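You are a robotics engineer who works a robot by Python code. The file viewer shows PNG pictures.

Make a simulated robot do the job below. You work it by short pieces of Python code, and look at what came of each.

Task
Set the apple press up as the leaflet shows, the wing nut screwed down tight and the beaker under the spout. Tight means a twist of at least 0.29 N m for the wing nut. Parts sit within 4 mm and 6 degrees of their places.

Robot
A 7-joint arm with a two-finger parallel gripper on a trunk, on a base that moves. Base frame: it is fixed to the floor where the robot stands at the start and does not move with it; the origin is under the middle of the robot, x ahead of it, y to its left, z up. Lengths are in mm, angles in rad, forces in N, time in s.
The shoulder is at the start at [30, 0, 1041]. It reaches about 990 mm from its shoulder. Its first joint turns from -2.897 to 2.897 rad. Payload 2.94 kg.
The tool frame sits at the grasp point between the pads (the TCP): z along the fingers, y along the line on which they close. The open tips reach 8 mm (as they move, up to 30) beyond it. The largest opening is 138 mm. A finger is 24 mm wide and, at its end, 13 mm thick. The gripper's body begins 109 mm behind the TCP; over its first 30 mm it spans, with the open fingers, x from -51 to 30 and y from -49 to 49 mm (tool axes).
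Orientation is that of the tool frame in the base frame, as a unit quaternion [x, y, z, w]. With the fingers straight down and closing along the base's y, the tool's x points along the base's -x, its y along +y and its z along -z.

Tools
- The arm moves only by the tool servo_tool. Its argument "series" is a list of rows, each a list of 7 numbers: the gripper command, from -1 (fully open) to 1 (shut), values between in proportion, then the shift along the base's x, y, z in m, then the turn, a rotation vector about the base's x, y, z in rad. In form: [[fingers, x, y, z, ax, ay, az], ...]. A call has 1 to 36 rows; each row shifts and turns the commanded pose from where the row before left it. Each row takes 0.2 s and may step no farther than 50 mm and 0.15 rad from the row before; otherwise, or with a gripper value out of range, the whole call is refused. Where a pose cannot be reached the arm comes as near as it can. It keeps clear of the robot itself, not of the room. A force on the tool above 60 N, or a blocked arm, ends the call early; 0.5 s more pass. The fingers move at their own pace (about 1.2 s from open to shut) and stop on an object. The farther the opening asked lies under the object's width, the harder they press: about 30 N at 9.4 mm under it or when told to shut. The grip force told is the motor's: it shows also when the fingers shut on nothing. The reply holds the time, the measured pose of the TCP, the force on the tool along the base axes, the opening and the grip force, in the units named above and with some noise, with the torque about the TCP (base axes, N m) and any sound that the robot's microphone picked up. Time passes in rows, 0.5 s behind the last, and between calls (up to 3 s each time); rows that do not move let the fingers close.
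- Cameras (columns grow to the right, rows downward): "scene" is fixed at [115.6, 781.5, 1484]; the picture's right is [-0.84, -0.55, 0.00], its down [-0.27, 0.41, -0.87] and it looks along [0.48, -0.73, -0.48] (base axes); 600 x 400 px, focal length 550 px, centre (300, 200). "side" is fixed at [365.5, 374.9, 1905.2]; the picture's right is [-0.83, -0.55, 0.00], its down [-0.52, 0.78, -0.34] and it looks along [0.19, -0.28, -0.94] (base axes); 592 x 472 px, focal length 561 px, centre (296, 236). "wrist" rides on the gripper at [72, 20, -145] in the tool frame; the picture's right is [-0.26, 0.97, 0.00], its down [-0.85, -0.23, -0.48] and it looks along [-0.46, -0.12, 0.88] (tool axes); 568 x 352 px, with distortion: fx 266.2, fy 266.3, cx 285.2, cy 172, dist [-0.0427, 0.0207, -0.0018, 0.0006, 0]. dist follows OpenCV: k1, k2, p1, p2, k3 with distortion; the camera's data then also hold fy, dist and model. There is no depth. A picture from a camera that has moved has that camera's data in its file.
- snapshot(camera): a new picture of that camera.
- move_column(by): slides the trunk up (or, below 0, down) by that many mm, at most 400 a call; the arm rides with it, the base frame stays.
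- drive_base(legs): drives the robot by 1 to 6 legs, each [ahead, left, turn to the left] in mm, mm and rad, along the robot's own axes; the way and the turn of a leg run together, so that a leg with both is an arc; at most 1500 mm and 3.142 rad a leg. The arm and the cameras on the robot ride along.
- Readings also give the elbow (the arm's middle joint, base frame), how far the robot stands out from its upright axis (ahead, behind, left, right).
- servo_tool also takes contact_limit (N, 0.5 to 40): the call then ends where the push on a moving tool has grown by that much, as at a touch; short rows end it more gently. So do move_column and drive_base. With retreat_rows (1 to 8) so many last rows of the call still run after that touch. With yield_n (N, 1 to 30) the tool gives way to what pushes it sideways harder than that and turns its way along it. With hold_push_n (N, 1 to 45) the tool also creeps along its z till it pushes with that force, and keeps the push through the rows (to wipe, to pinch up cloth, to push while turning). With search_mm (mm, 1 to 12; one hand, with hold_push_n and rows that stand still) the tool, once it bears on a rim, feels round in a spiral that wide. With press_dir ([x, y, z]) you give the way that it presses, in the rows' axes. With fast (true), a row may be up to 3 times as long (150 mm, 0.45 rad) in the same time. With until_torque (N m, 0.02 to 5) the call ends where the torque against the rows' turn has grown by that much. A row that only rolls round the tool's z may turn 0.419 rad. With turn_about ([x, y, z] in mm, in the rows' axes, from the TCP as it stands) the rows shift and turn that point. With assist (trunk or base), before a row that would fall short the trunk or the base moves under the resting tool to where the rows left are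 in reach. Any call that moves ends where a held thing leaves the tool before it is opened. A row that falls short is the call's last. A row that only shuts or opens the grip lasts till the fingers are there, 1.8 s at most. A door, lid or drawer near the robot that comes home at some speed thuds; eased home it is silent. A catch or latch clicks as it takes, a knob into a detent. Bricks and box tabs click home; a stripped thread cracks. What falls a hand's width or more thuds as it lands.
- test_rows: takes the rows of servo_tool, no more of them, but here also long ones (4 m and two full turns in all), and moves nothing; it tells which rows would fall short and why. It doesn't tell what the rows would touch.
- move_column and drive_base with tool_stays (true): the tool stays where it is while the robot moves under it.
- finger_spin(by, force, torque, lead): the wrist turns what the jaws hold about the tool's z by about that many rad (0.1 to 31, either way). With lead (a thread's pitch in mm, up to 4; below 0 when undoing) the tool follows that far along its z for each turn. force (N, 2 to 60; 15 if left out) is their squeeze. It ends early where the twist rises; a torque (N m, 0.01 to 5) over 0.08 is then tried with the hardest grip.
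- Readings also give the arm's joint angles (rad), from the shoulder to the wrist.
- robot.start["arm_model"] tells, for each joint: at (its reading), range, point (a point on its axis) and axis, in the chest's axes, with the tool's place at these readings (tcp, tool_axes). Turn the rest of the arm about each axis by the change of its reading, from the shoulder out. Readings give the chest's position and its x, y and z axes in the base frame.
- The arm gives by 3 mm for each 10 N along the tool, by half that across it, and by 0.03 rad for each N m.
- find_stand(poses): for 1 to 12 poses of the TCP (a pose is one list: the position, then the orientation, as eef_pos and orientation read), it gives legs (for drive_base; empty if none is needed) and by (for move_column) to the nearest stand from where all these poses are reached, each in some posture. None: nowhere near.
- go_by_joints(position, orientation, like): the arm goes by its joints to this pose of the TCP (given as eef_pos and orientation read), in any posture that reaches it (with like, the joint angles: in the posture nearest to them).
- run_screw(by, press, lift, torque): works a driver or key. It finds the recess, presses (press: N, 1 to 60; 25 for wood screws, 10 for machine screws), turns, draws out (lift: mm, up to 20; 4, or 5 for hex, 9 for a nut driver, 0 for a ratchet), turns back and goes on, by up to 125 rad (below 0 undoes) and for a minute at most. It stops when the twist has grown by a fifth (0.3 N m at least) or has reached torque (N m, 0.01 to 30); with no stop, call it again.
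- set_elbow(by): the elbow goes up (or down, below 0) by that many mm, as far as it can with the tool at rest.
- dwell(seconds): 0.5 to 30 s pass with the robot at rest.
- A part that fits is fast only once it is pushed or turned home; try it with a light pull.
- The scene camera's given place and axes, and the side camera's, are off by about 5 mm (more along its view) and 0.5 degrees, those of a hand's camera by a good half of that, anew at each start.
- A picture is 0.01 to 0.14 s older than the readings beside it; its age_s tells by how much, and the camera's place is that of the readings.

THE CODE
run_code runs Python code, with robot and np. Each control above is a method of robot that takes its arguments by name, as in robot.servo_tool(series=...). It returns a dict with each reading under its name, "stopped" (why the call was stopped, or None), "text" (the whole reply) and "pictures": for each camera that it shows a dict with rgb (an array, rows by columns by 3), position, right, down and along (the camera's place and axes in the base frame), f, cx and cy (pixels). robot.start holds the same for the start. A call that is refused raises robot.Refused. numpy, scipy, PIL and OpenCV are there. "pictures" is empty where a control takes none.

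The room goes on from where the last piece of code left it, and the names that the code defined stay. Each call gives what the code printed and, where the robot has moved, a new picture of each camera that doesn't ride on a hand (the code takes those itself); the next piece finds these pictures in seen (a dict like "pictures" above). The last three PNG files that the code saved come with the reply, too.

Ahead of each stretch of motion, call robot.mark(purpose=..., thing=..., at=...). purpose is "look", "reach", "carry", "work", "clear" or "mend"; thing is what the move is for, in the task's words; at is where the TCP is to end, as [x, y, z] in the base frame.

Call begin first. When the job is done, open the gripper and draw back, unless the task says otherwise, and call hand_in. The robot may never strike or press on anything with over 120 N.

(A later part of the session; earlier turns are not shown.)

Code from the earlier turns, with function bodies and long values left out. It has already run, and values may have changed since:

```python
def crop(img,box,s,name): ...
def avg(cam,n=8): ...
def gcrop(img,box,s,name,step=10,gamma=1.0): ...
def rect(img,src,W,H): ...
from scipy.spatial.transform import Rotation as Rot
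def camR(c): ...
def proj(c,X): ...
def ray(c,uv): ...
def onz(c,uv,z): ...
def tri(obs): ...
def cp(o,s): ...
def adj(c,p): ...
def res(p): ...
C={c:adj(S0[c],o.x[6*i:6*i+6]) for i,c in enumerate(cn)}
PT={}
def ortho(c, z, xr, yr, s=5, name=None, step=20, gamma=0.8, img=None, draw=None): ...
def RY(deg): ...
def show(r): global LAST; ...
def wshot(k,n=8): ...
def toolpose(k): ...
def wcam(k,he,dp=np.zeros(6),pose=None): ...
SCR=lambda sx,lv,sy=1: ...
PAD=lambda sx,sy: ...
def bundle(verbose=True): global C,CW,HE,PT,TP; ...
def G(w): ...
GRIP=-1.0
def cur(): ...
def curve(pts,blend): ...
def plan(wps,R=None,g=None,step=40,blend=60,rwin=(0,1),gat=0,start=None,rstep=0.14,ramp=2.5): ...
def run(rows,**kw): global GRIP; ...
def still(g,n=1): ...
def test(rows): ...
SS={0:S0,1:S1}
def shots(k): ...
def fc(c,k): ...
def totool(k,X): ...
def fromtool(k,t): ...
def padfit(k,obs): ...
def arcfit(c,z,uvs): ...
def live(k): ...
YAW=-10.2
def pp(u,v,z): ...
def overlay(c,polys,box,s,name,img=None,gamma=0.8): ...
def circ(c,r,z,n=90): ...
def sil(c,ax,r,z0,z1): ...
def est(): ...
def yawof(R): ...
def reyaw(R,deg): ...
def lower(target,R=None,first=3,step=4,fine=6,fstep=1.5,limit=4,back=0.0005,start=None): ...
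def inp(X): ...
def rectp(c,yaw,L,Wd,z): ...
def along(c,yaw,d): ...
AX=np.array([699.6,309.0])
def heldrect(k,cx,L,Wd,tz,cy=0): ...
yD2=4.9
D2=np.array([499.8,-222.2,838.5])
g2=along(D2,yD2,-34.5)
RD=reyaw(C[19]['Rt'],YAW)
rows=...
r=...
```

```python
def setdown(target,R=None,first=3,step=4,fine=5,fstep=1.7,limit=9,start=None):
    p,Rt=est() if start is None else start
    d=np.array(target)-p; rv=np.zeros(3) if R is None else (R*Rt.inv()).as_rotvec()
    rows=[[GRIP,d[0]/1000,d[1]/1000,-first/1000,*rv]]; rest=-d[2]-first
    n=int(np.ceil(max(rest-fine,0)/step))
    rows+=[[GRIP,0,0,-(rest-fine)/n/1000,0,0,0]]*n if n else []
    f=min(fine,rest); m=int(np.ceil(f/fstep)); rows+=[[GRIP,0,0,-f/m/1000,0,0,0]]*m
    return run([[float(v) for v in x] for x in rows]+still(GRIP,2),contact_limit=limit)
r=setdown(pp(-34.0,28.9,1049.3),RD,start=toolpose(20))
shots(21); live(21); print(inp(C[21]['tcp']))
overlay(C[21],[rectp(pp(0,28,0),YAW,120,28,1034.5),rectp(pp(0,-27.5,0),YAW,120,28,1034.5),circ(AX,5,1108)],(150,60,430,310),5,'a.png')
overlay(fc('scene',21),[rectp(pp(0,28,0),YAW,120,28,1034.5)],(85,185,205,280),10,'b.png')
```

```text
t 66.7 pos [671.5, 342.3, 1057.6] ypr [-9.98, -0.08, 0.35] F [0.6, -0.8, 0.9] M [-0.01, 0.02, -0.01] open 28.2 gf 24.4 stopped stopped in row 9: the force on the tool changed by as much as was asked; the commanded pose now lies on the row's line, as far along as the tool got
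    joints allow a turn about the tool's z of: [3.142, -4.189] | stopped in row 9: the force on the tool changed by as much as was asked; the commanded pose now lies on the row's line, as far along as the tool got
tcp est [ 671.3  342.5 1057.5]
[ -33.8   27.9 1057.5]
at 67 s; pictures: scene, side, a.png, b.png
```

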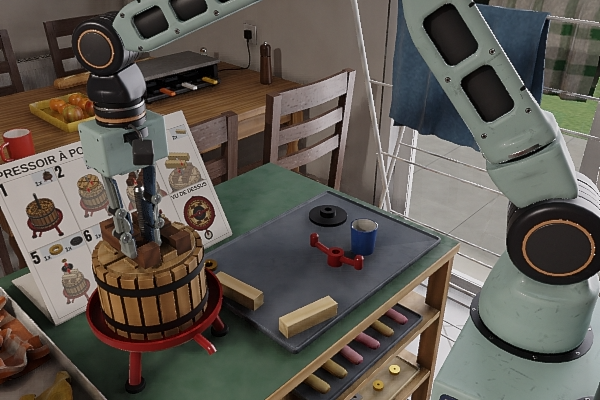

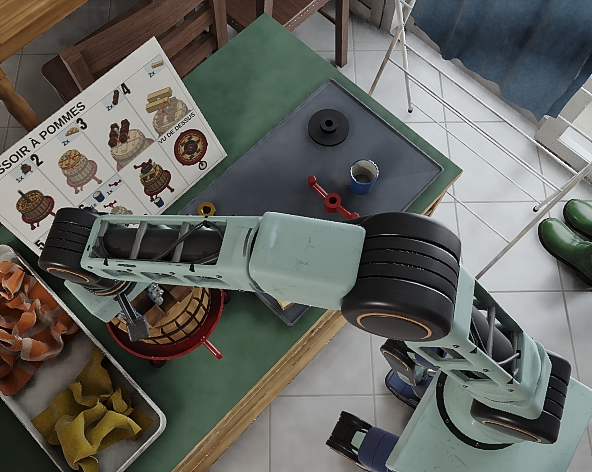

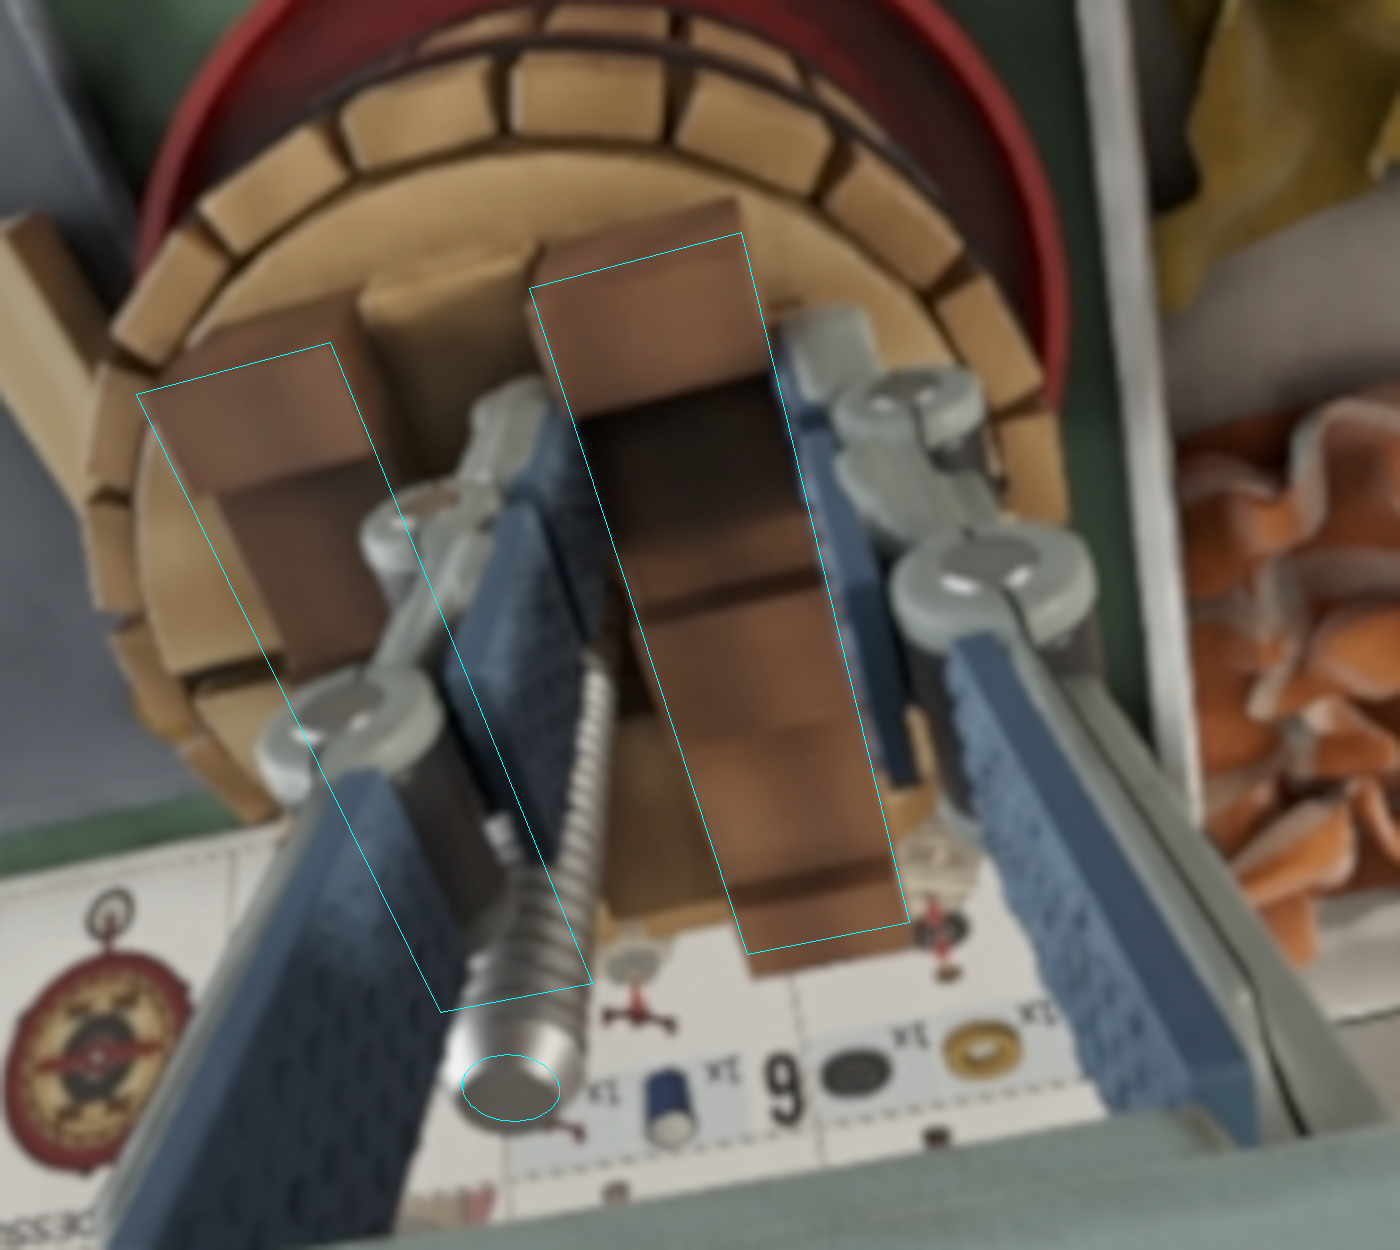

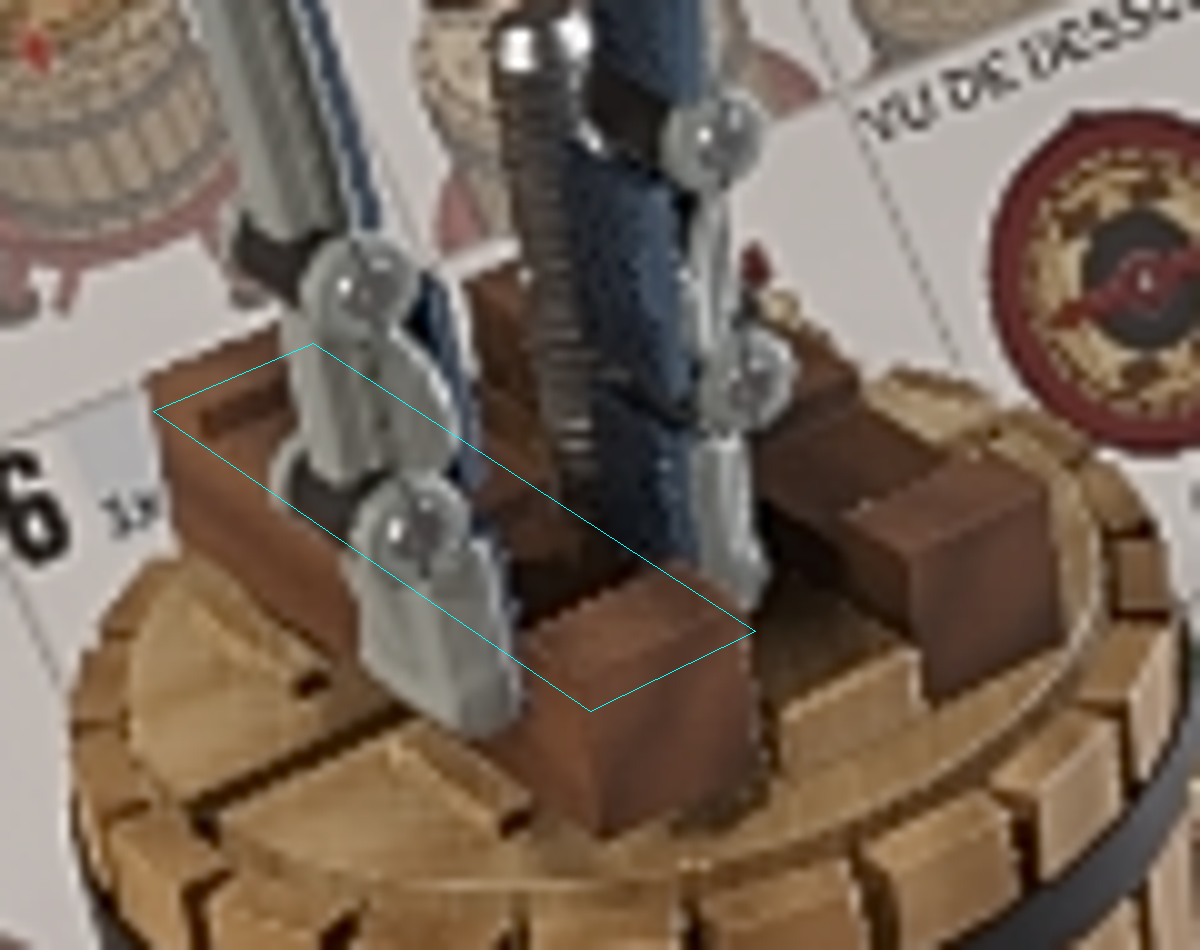

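```python
dv=(pp(0,-1.3,0)-pp(0,0,0))/1000
rows=[[GRIP,float(dv[0]),float(dv[1]),0.0003,0,0,float(np.radians(-.1))]]+[[GRIP,0,0,-.0002,0,0,0]]*2+[[GRIP,0,0,-.0013,0,0,0]]*6+still(GRIP,2)
r=run(rows,contact_limit=10)
shots(21); live(21); print(inp(C[21]['tcp']))
overlay(C[21],[rectp(pp(0,27,0),YAW,120,28,1034.5),rectp(pp(0,-27,0),YAW,120,28,1034.5),circ(AX,5,1108)],(150,60,430,310),5,'a.png')
overlay(fc('scene',21),[rectp(pp(0,27,0),YAW,120,28,1034.5)],(85,185,205,280),10,'b.png')
```

```text
t 69.1 pos [670.5, 341.9, 1051.4] ypr [-9.98, -0.08, 0.35] F [-0.1, 1.0, 4.0] M [-0.05, 0.12, 0.0] open 28.2 gf 24.1 stopped None
    mean force: [0.33, -0.25, 3.46] | joints allow a turn about the tool's z of: [3.142, -4.189]
tcp est [ 670.7  341.7 1051.5]
[ -34.2   27.1 1051.5]
at 69 s; pictures: scene, side, a.png, b.png
```

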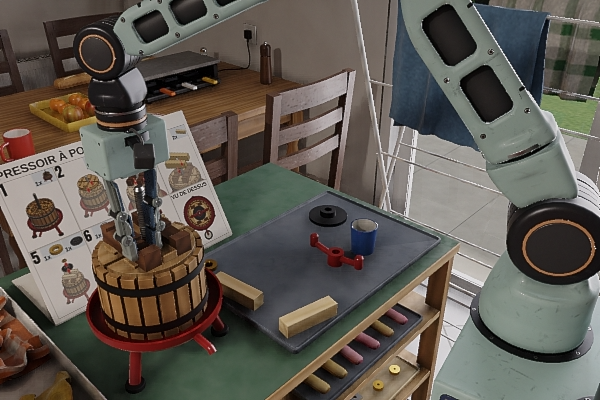

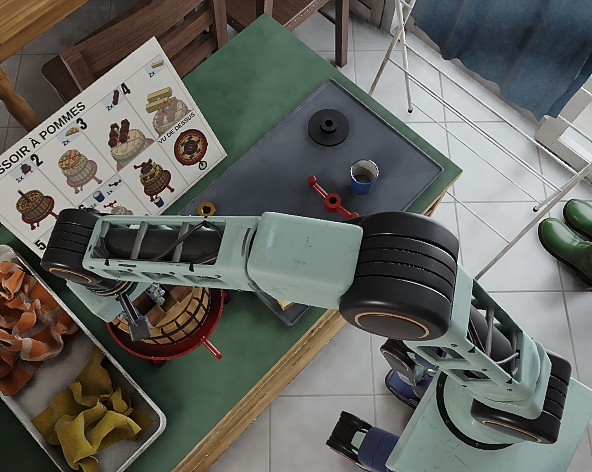

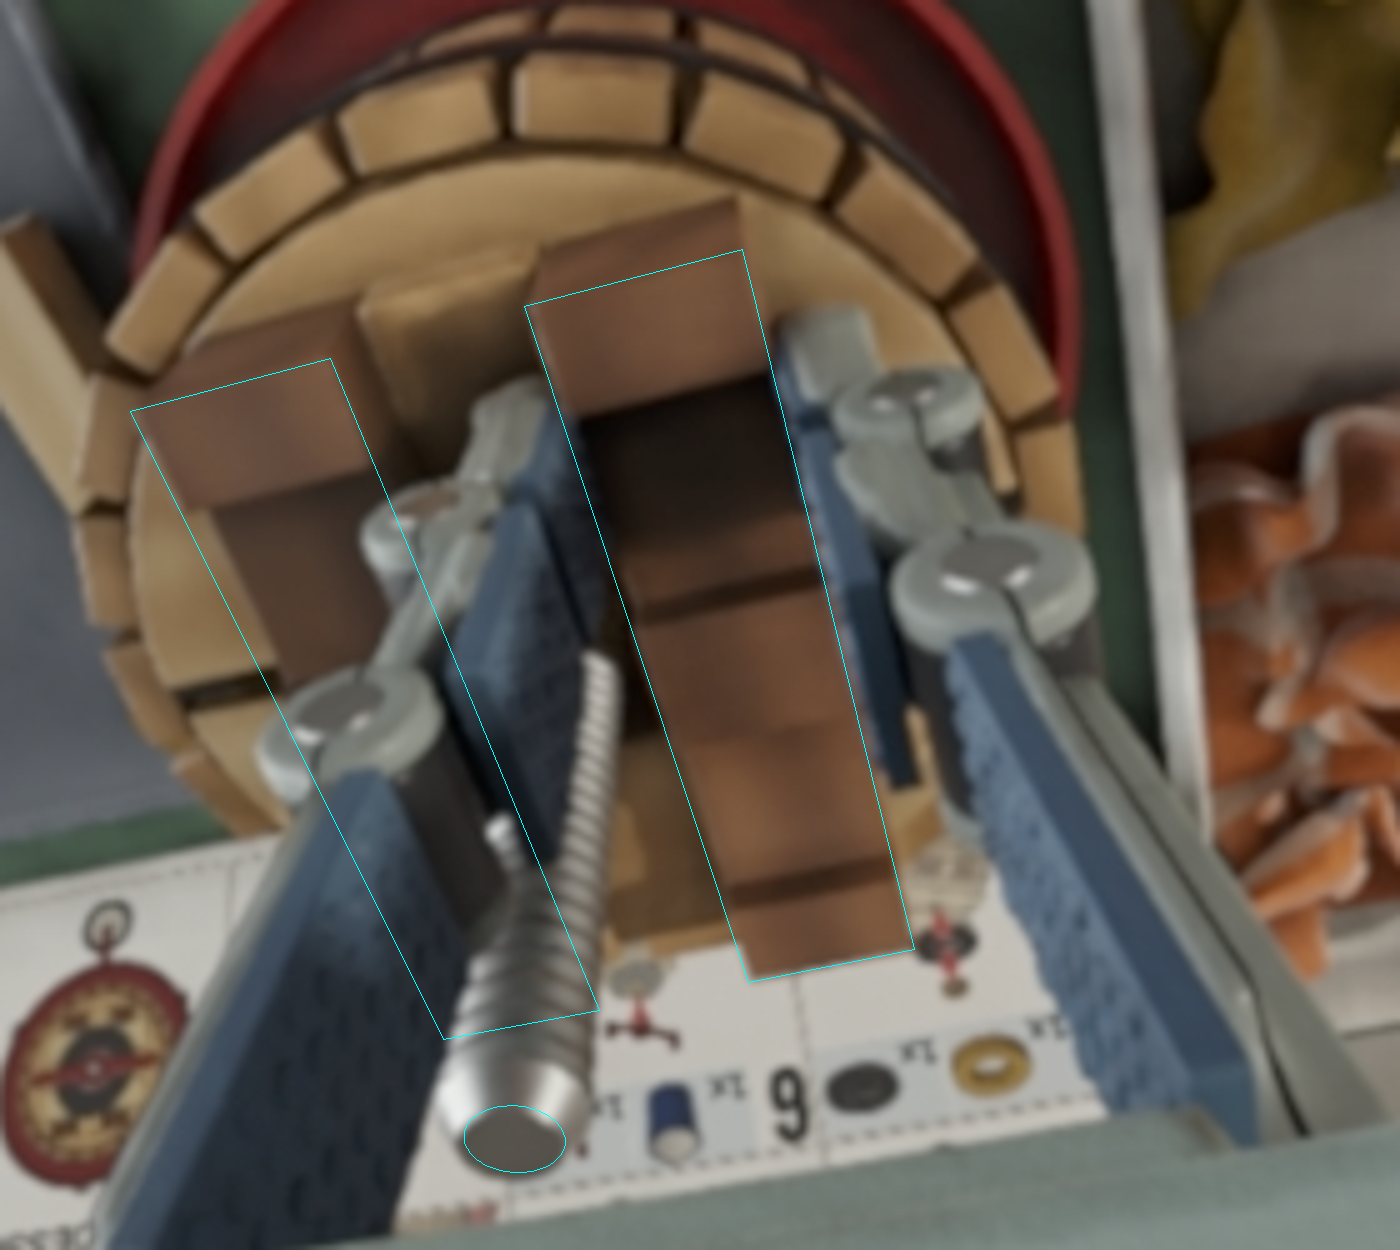

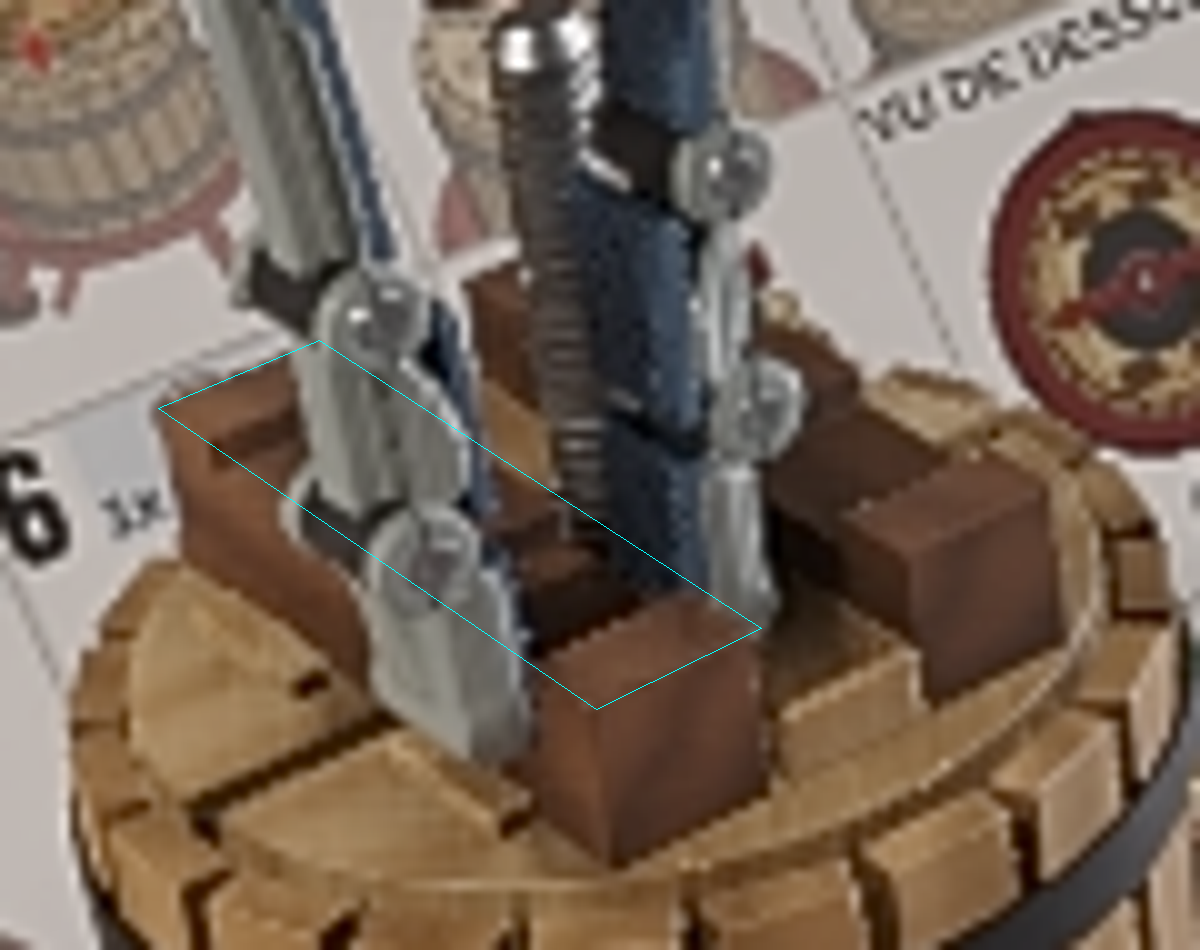

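```python
def boxpts(x0,x1,y0,y1,z0,z1,d=7):
    g=np.meshgrid(*[np.linspace(a,b,max(2,int(abs(b-a)/d)+1)) for a,b in ((x0,x1),(y0,y1),(z0,z1))]); return np.stack([a.ravel() for a in g],1)
def handpts(w):
    return np.vstack([boxpts(-12,12,s*w/2,s*(w/2+13),-5,30) for s in (1,-1)]+[boxpts(-16,16,s*w/2,s*(w/2+22),-109,0) for s in (1,-1)]+[boxpts(-51,30,-49,49,-180,-109,12),boxpts(55,100,0,40,-180,-135,12)])
OBST={'pan':(AX,110,925),'basket':(AX,87,1012),'dark':(AX,74,1036),'spindle':(AX,8,1109),'beaker':(np.array([532.8,-129.8]),30,872),'nut':(np.array([558.6,-54.4]),70,852)}
def clearance(rows,pts,start=None):
    p,Rt=cur() if start is None else start; out={k:(1e9,0) for k in OBST}
    for i,x in enumerate(rows):
        for j in range(4):
            p=p+np.array(x[1:4])*250; Rt=Rot.from_rotvec(np.array(x[4:])/4)*Rt; X=p+Rt.apply(pts)
            for k,(c,r,z) in OBST.items():
                a=np.linalg.norm(X[:,:2]-c,axis=1)-r; b=X[:,2]-z
                d=np.where((a>0)&(b>0),np.hypot(a,b),np.maximum(a,b)).min()
                if d<out[k][0]: out[k]=(round(float(d),1),i)
    print(out); return min(v[0] for v in out.values())
L2=np.mean([PT['L2'+k] for k in 'abcd'],0); yL2=-4.3; gL2=along(L2,yL2,-32); print(L2,gL2)
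robot.mark(purpose='clear',thing='second dark notched block',at=[float(x) for x in pp(-40,27,1095)])
r=run(still(G(42)))
robot.mark(purpose='reach',thing='first light block',at=[float(gL2[0]),float(gL2[1]),848])
rows=plan([pp(-39,27,1105),pp(-48,-110,1100),(*gL2,1030),(*gL2,885)],RY(yL2),G(45),blend=[25,45,45],step=38,gat=.4,rwin=(.15,.9))
if clearance(rows,handpts(45))>-14 and 'every row' in test(rows):
    clearance(rows[3:],handpts(45),start=(cur()[0]+1000*np.sum(np.array(rows)[:3,1:4],0),cur()[1]))
    print(np.array([inp(cur()[0]+1000*q) for q in np.cumsum(np.array(rows)[:,1:4],0)]))
```

```text
[663.5 145.2 836.3] [631.6 147.6]
t 70.1 pos [670.5, 341.8, 1051.5] ypr [-9.98, -0.08, 0.35] F [0.8, 0.5, -0.1] M [-0.03, 0.0, 0.0] open 42.5 gf 0.0 stopped None
    mean force: [-0.19, 0.09, 0.2] | joints allow a turn about the tool's z of: [3.142, -4.189]
{'pan': (17.9, 10), 'basket': (11.9, 0), 'dark': (-12.1, 0), 'spindle': (10.7, 0), 'beaker': (217.7, 12), 'nut': (103.0, 12)}
13 rows: every row is in reach
{'pan': (17.9, 7), 'basket': (30.4, 9), 'dark': (23.5, 3), 'spindle': (18.4, 0), 'beaker': (217.7, 9), 'nut': (103.1, 9)}
[[ -35.3   27.1 1062. ]
 [ -37.5   26.4 1087.4]
 [ -40.9   -2.7 1103.9]
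 [ -43.4  -40.2 1102.5]
 [ -45.7  -77.6 1100.5]
 [ -45.9 -113.  1088.3]
 [ -43.  -141.3 1064.1]
 [ -39.9 -161.4 1032.6]
 [ -38.4 -170.4  996.3]
 [ -38.3 -170.9  958.7]
 [ -38.3 -170.9  921.1]
 [ -38.3 -170.9  895.5]
 [ -38.3 -170.9  885. ]]
at 70 s; pictures: scene, side
```

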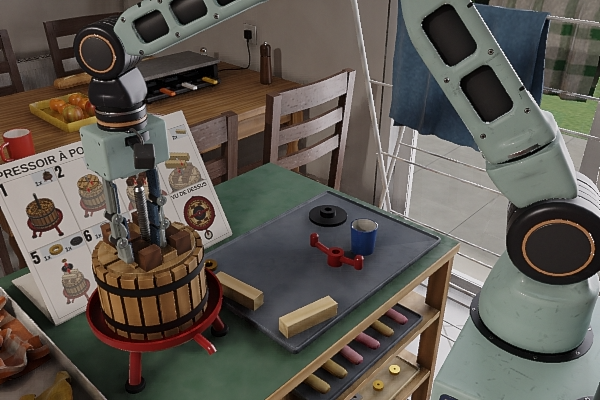

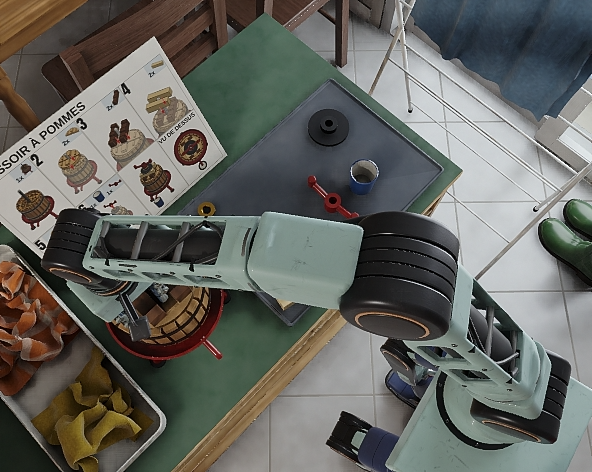

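```python
r=run(rows); shots(22); live(22)
overlay(C[22],[rectp(L2,yL2,110,28,835.8)],(160,40,480,290),5,'a.png')
ortho(fc('side',22),1034.5,(600,800),(210,410),6,'b.png',draw=[rectp(pp(0,-27,0),YAW,120,28,0),rectp(pp(0,27,0),YAW,120,28,0),rectp(pp(27,0,0),YAW,28,110,0),rectp(pp(-27,0,0),YAW,28,110,0)])
overlay(fc('scene',22),[rectp(pp(0,-27,0),YAW,120,28,1034.5),rectp(pp(0,27,0),YAW,120,28,1034.5)],(85,185,205,280),10,'c.png')
```

```text
t 73.2 pos [632.8, 146.9, 880.9] ypr [-4.59, 0.45, -0.25] F [0.3, 0.3, -0.5] M [-0.01, -0.02, 0.01] open 45.1 gf 0.2 stopped None
    joints allow a turn about the tool's z of: [3.84, -3.84]
tcp est [632.4 147.2 881. ]
at 73 s; pictures: scene, side, a.png, b.png, c.png
```

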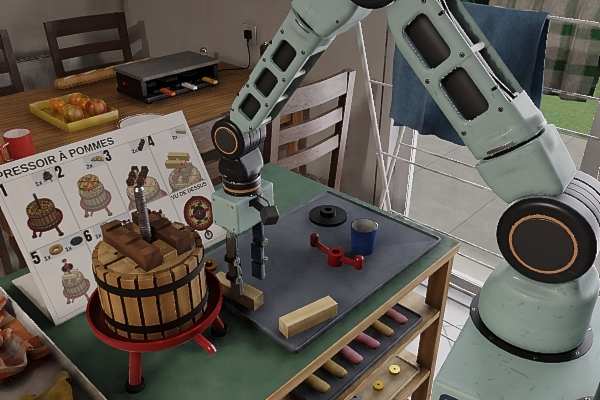

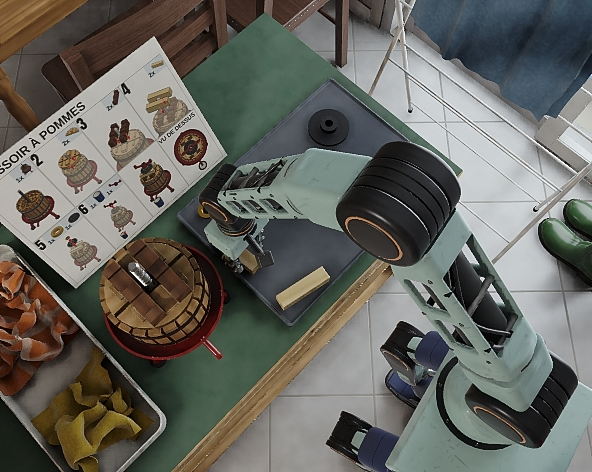

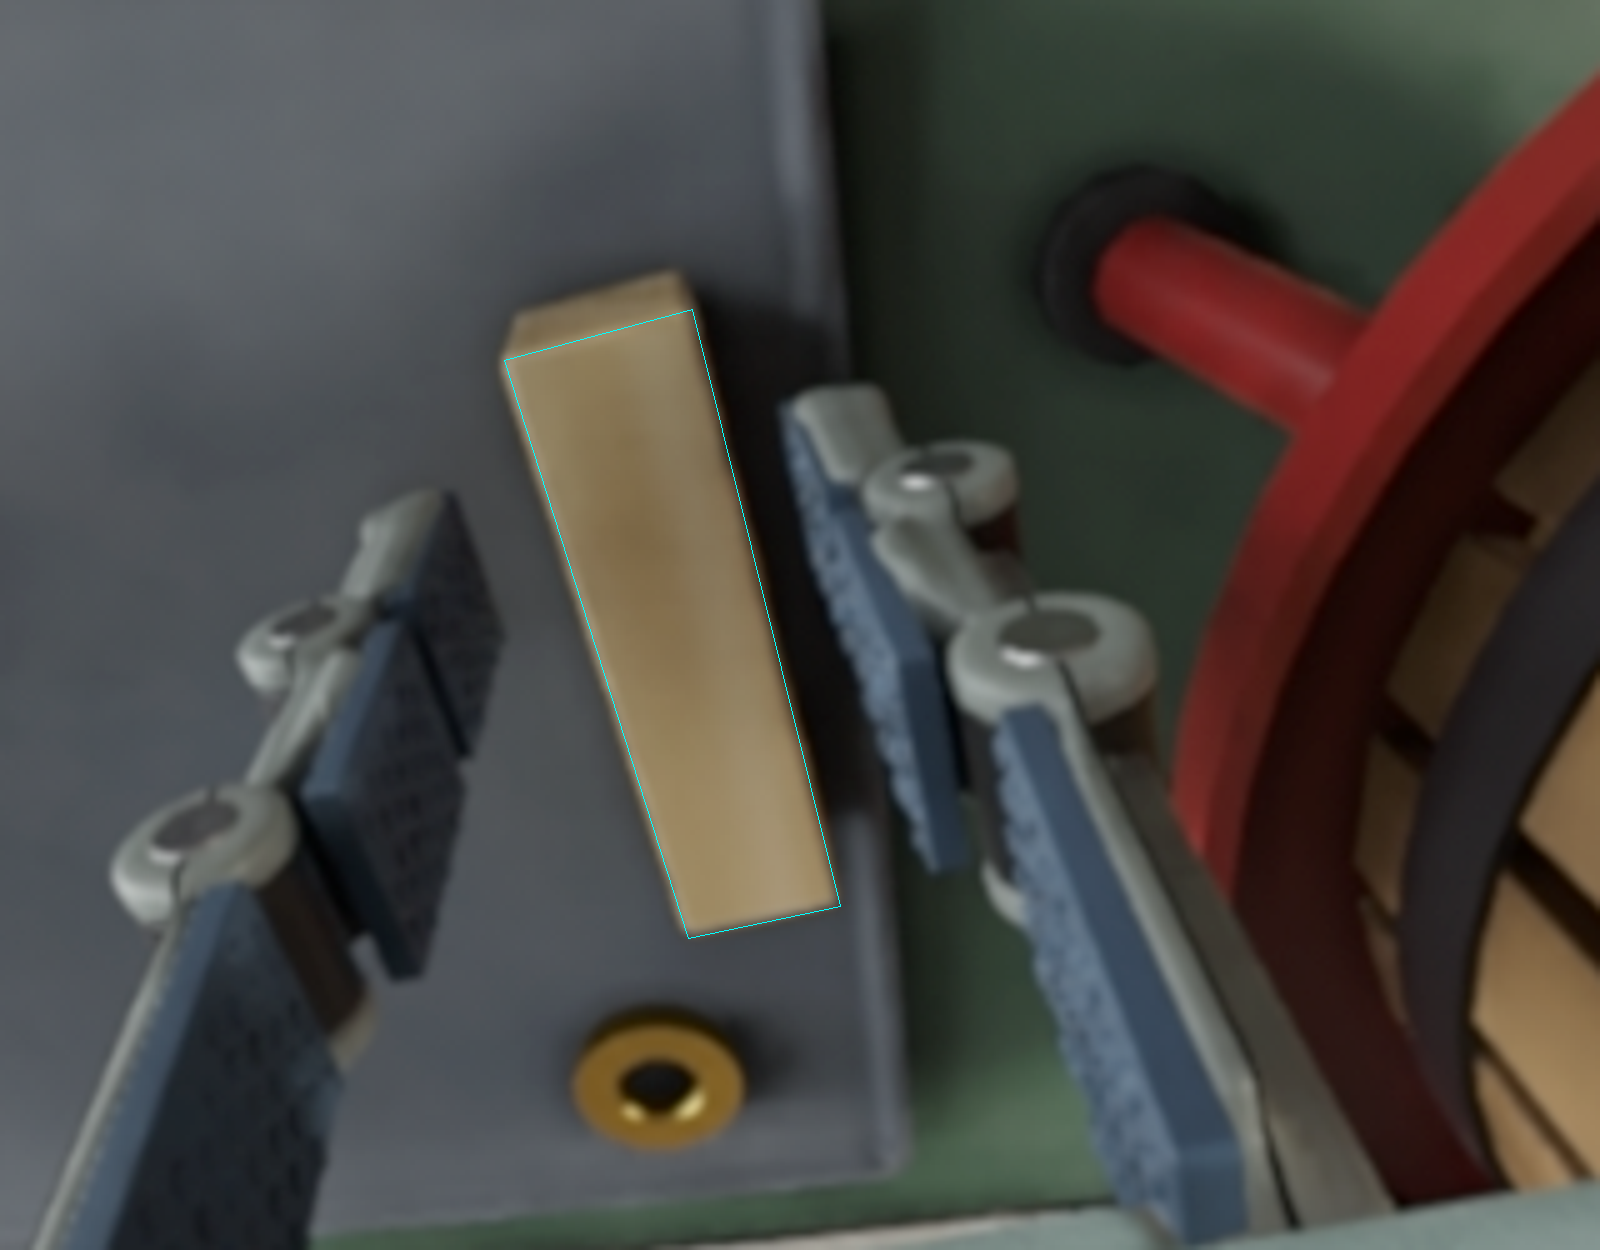

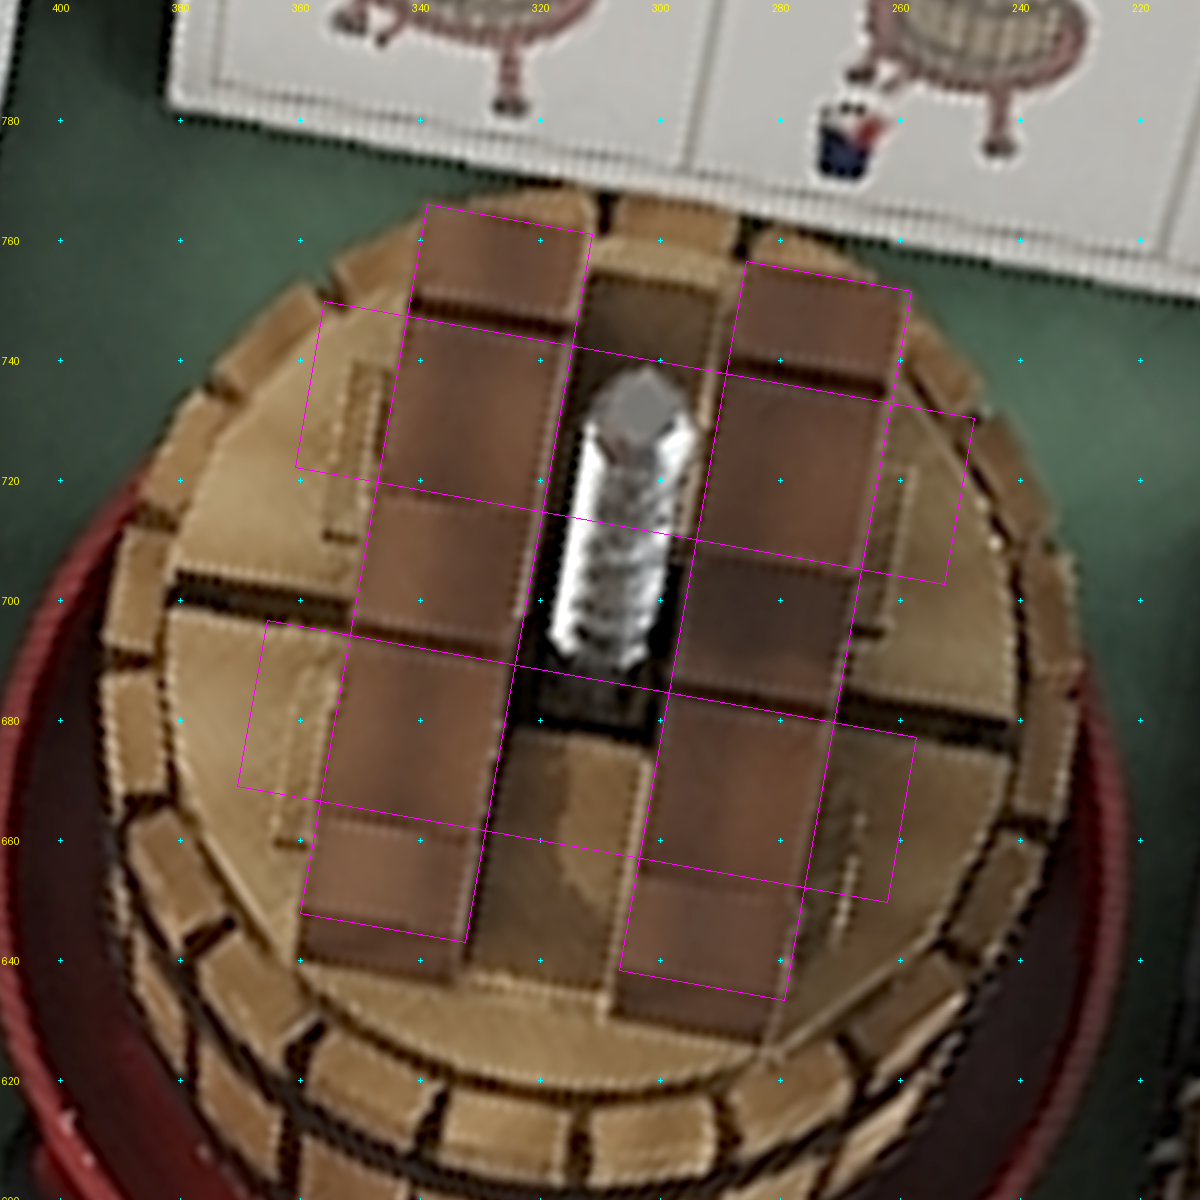

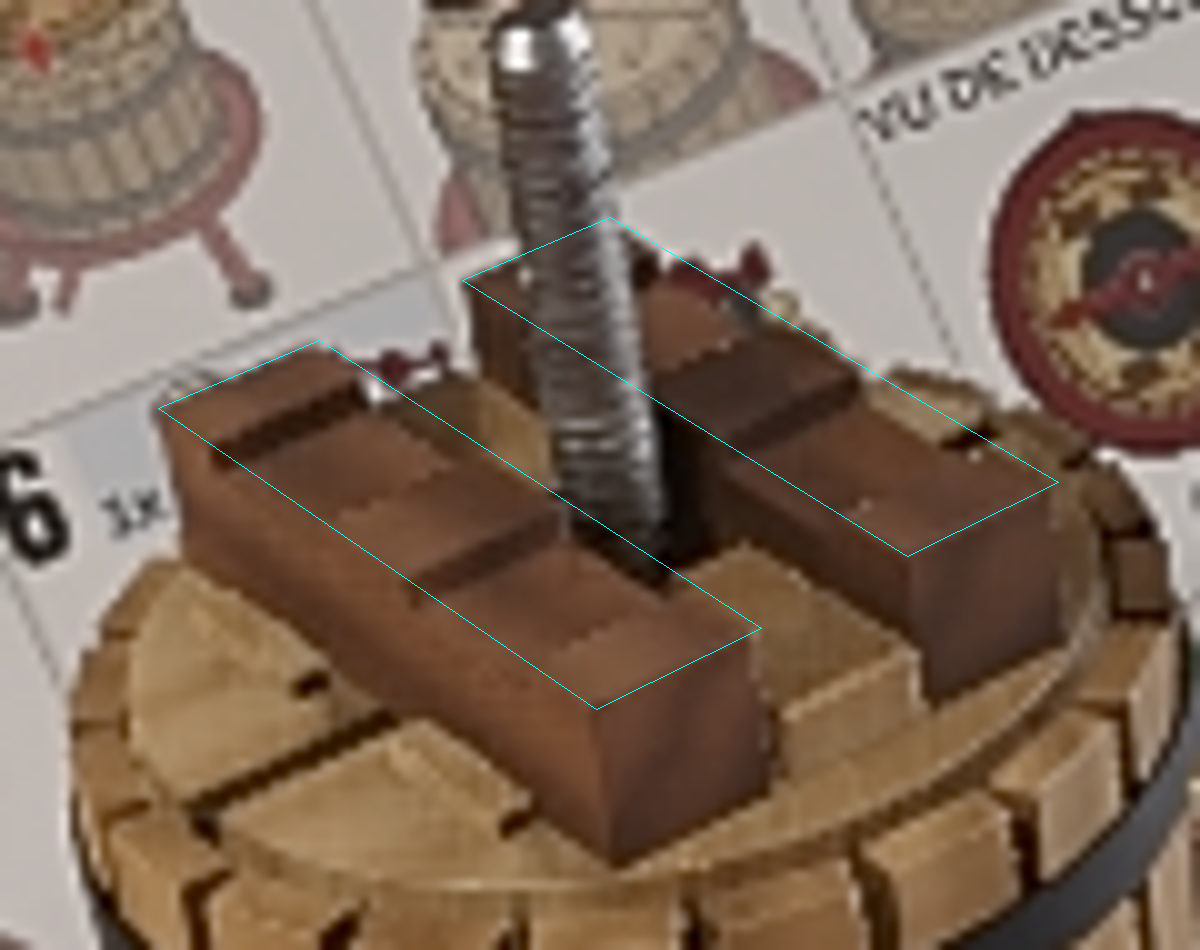

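```python
L2=L2+np.array([-.4,-.3,0]); gL2=along(L2,yL2,-33)
r=run(plan([(*gL2,849)],RY(yL2),step=15,start=toolpose(22)))
assert abs(r['eef_pos'][2]-849)<2.5 and abs(r['force'][2])<4
r=run(still(G(31))+still(G(19)))
shots(23); live(23); tL=totool(23,np.array([*L2[:2],835.8])); print(tL)
assert 26<r['opening']<30
RL=reyaw(C[23]['Rt'],YAW+90)
rows=plan([(gL2[0],gL2[1]-4,1010),pp(34,-165,1092),pp(29,tL[0],1084)],RL,blend=[60,50],step=40,rwin=(.12,.72))
hp=np.vstack([handpts(28),boxpts(tL[0]-55,tL[0]+55,-14,14,tL[2],tL[2]+26,4)])
clearance(rows,hp); test(rows)
```

```text
t 74.2 pos [630.3, 149.3, 848.0] ypr [-4.47, -0.33, 0.24] F [-0.6, 0.0, -0.6] M [0.03, -0.01, -0.01] open 45.1 gf 0.1 stopped None
    joints allow a turn about the tool's z of: [3.84, -3.84]
t 75.5 pos [630.3, 149.4, 848.2] ypr [-4.59, -0.44, 0.48] F [0.3, 0.0, -0.6] M [-0.02, 0.02, 0.02] open 28.0 gf 23.7 stopped None
    mean force: [0.11, -0.16, 0.04] | joints allow a turn about the tool's z of: [3.84, -3.84]
tcp est [630.7 148.3 848.3]
[-32.5  -1.   12.7]
{'pan': (9.0, 6), 'basket': (0.1, 10), 'dark': (1.5, 12), 'spindle': (6.8, 19), 'beaker': (225.9, 2), 'nut': (107.1, 1)}
20 rows: every row is in reach
at 76 s; pictures: scene, side
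```

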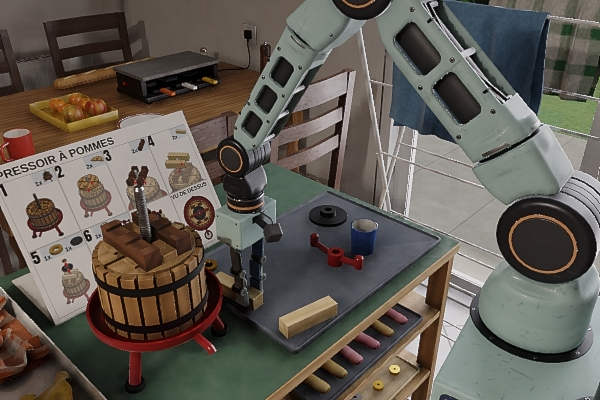

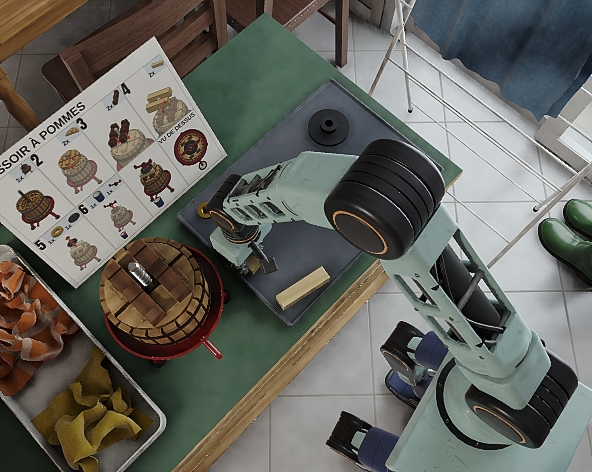

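```python
rows=plan([(gL2[0],gL2[1]-2,890),(648,112,1040),pp(36,-175,1102),pp(29.5,tL[0],1086)],RL,blend=[25,50,45],step=40,rwin=(.14,.76))
clearance(rows,hp)
if clearance(rows[:-5],hp)>12 and 'every row' in test(rows):
    robot.mark(purpose='carry',thing='first light block',at=[float(x) for x in pp(27.2,tL[0],1069)])
    r=run(rows); shots(24); live(24); print(inp(C[24]['tcp']))
    NOT=[rectp(pp(su*27.2,sv*27,0),YAW,32,28,1034.5) for su in (1,-1) for sv in (1,-1)]
    overlay(C[24],[heldrect(24,tL[0],110,28,tL[2]),circ(AX,5,1108)]+NOT,(160,60,440,310),6,'a.png')
    gcrop(SS[24]['scene']['rgb'],(80,155,230,300),7,'b.png',gamma=0.8)
```

```text
{'pan': (24.9, 0), 'basket': (29.2, 10), 'dark': (11.1, 19), 'spindle': (7.4, 19), 'beaker': (222.4, 3), 'nut': (106.4, 1)}
{'pan': (24.9, 0), 'basket': (29.2, 10), 'dark': (21.0, 13), 'spindle': (31.6, 14), 'beaker': (222.4, 3), 'nut': (106.4, 1)}
20 rows: every row is in reach
t 80.0 pos [723.9, 269.9, 1087.2] ypr [79.77, -0.22, 0.26] F [-0.7, -0.1, -0.3] M [-0.04, 0.03, -0.03] open 28.0 gf 23.2 stopped None
    joints allow a turn about the tool's z of: [4.538, -2.269]
tcp est [ 723.7  270.3 1087.5]
[  30.6  -33.9 1087.5]
at 80 s; pictures: scene, side, a.png, b.png
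```

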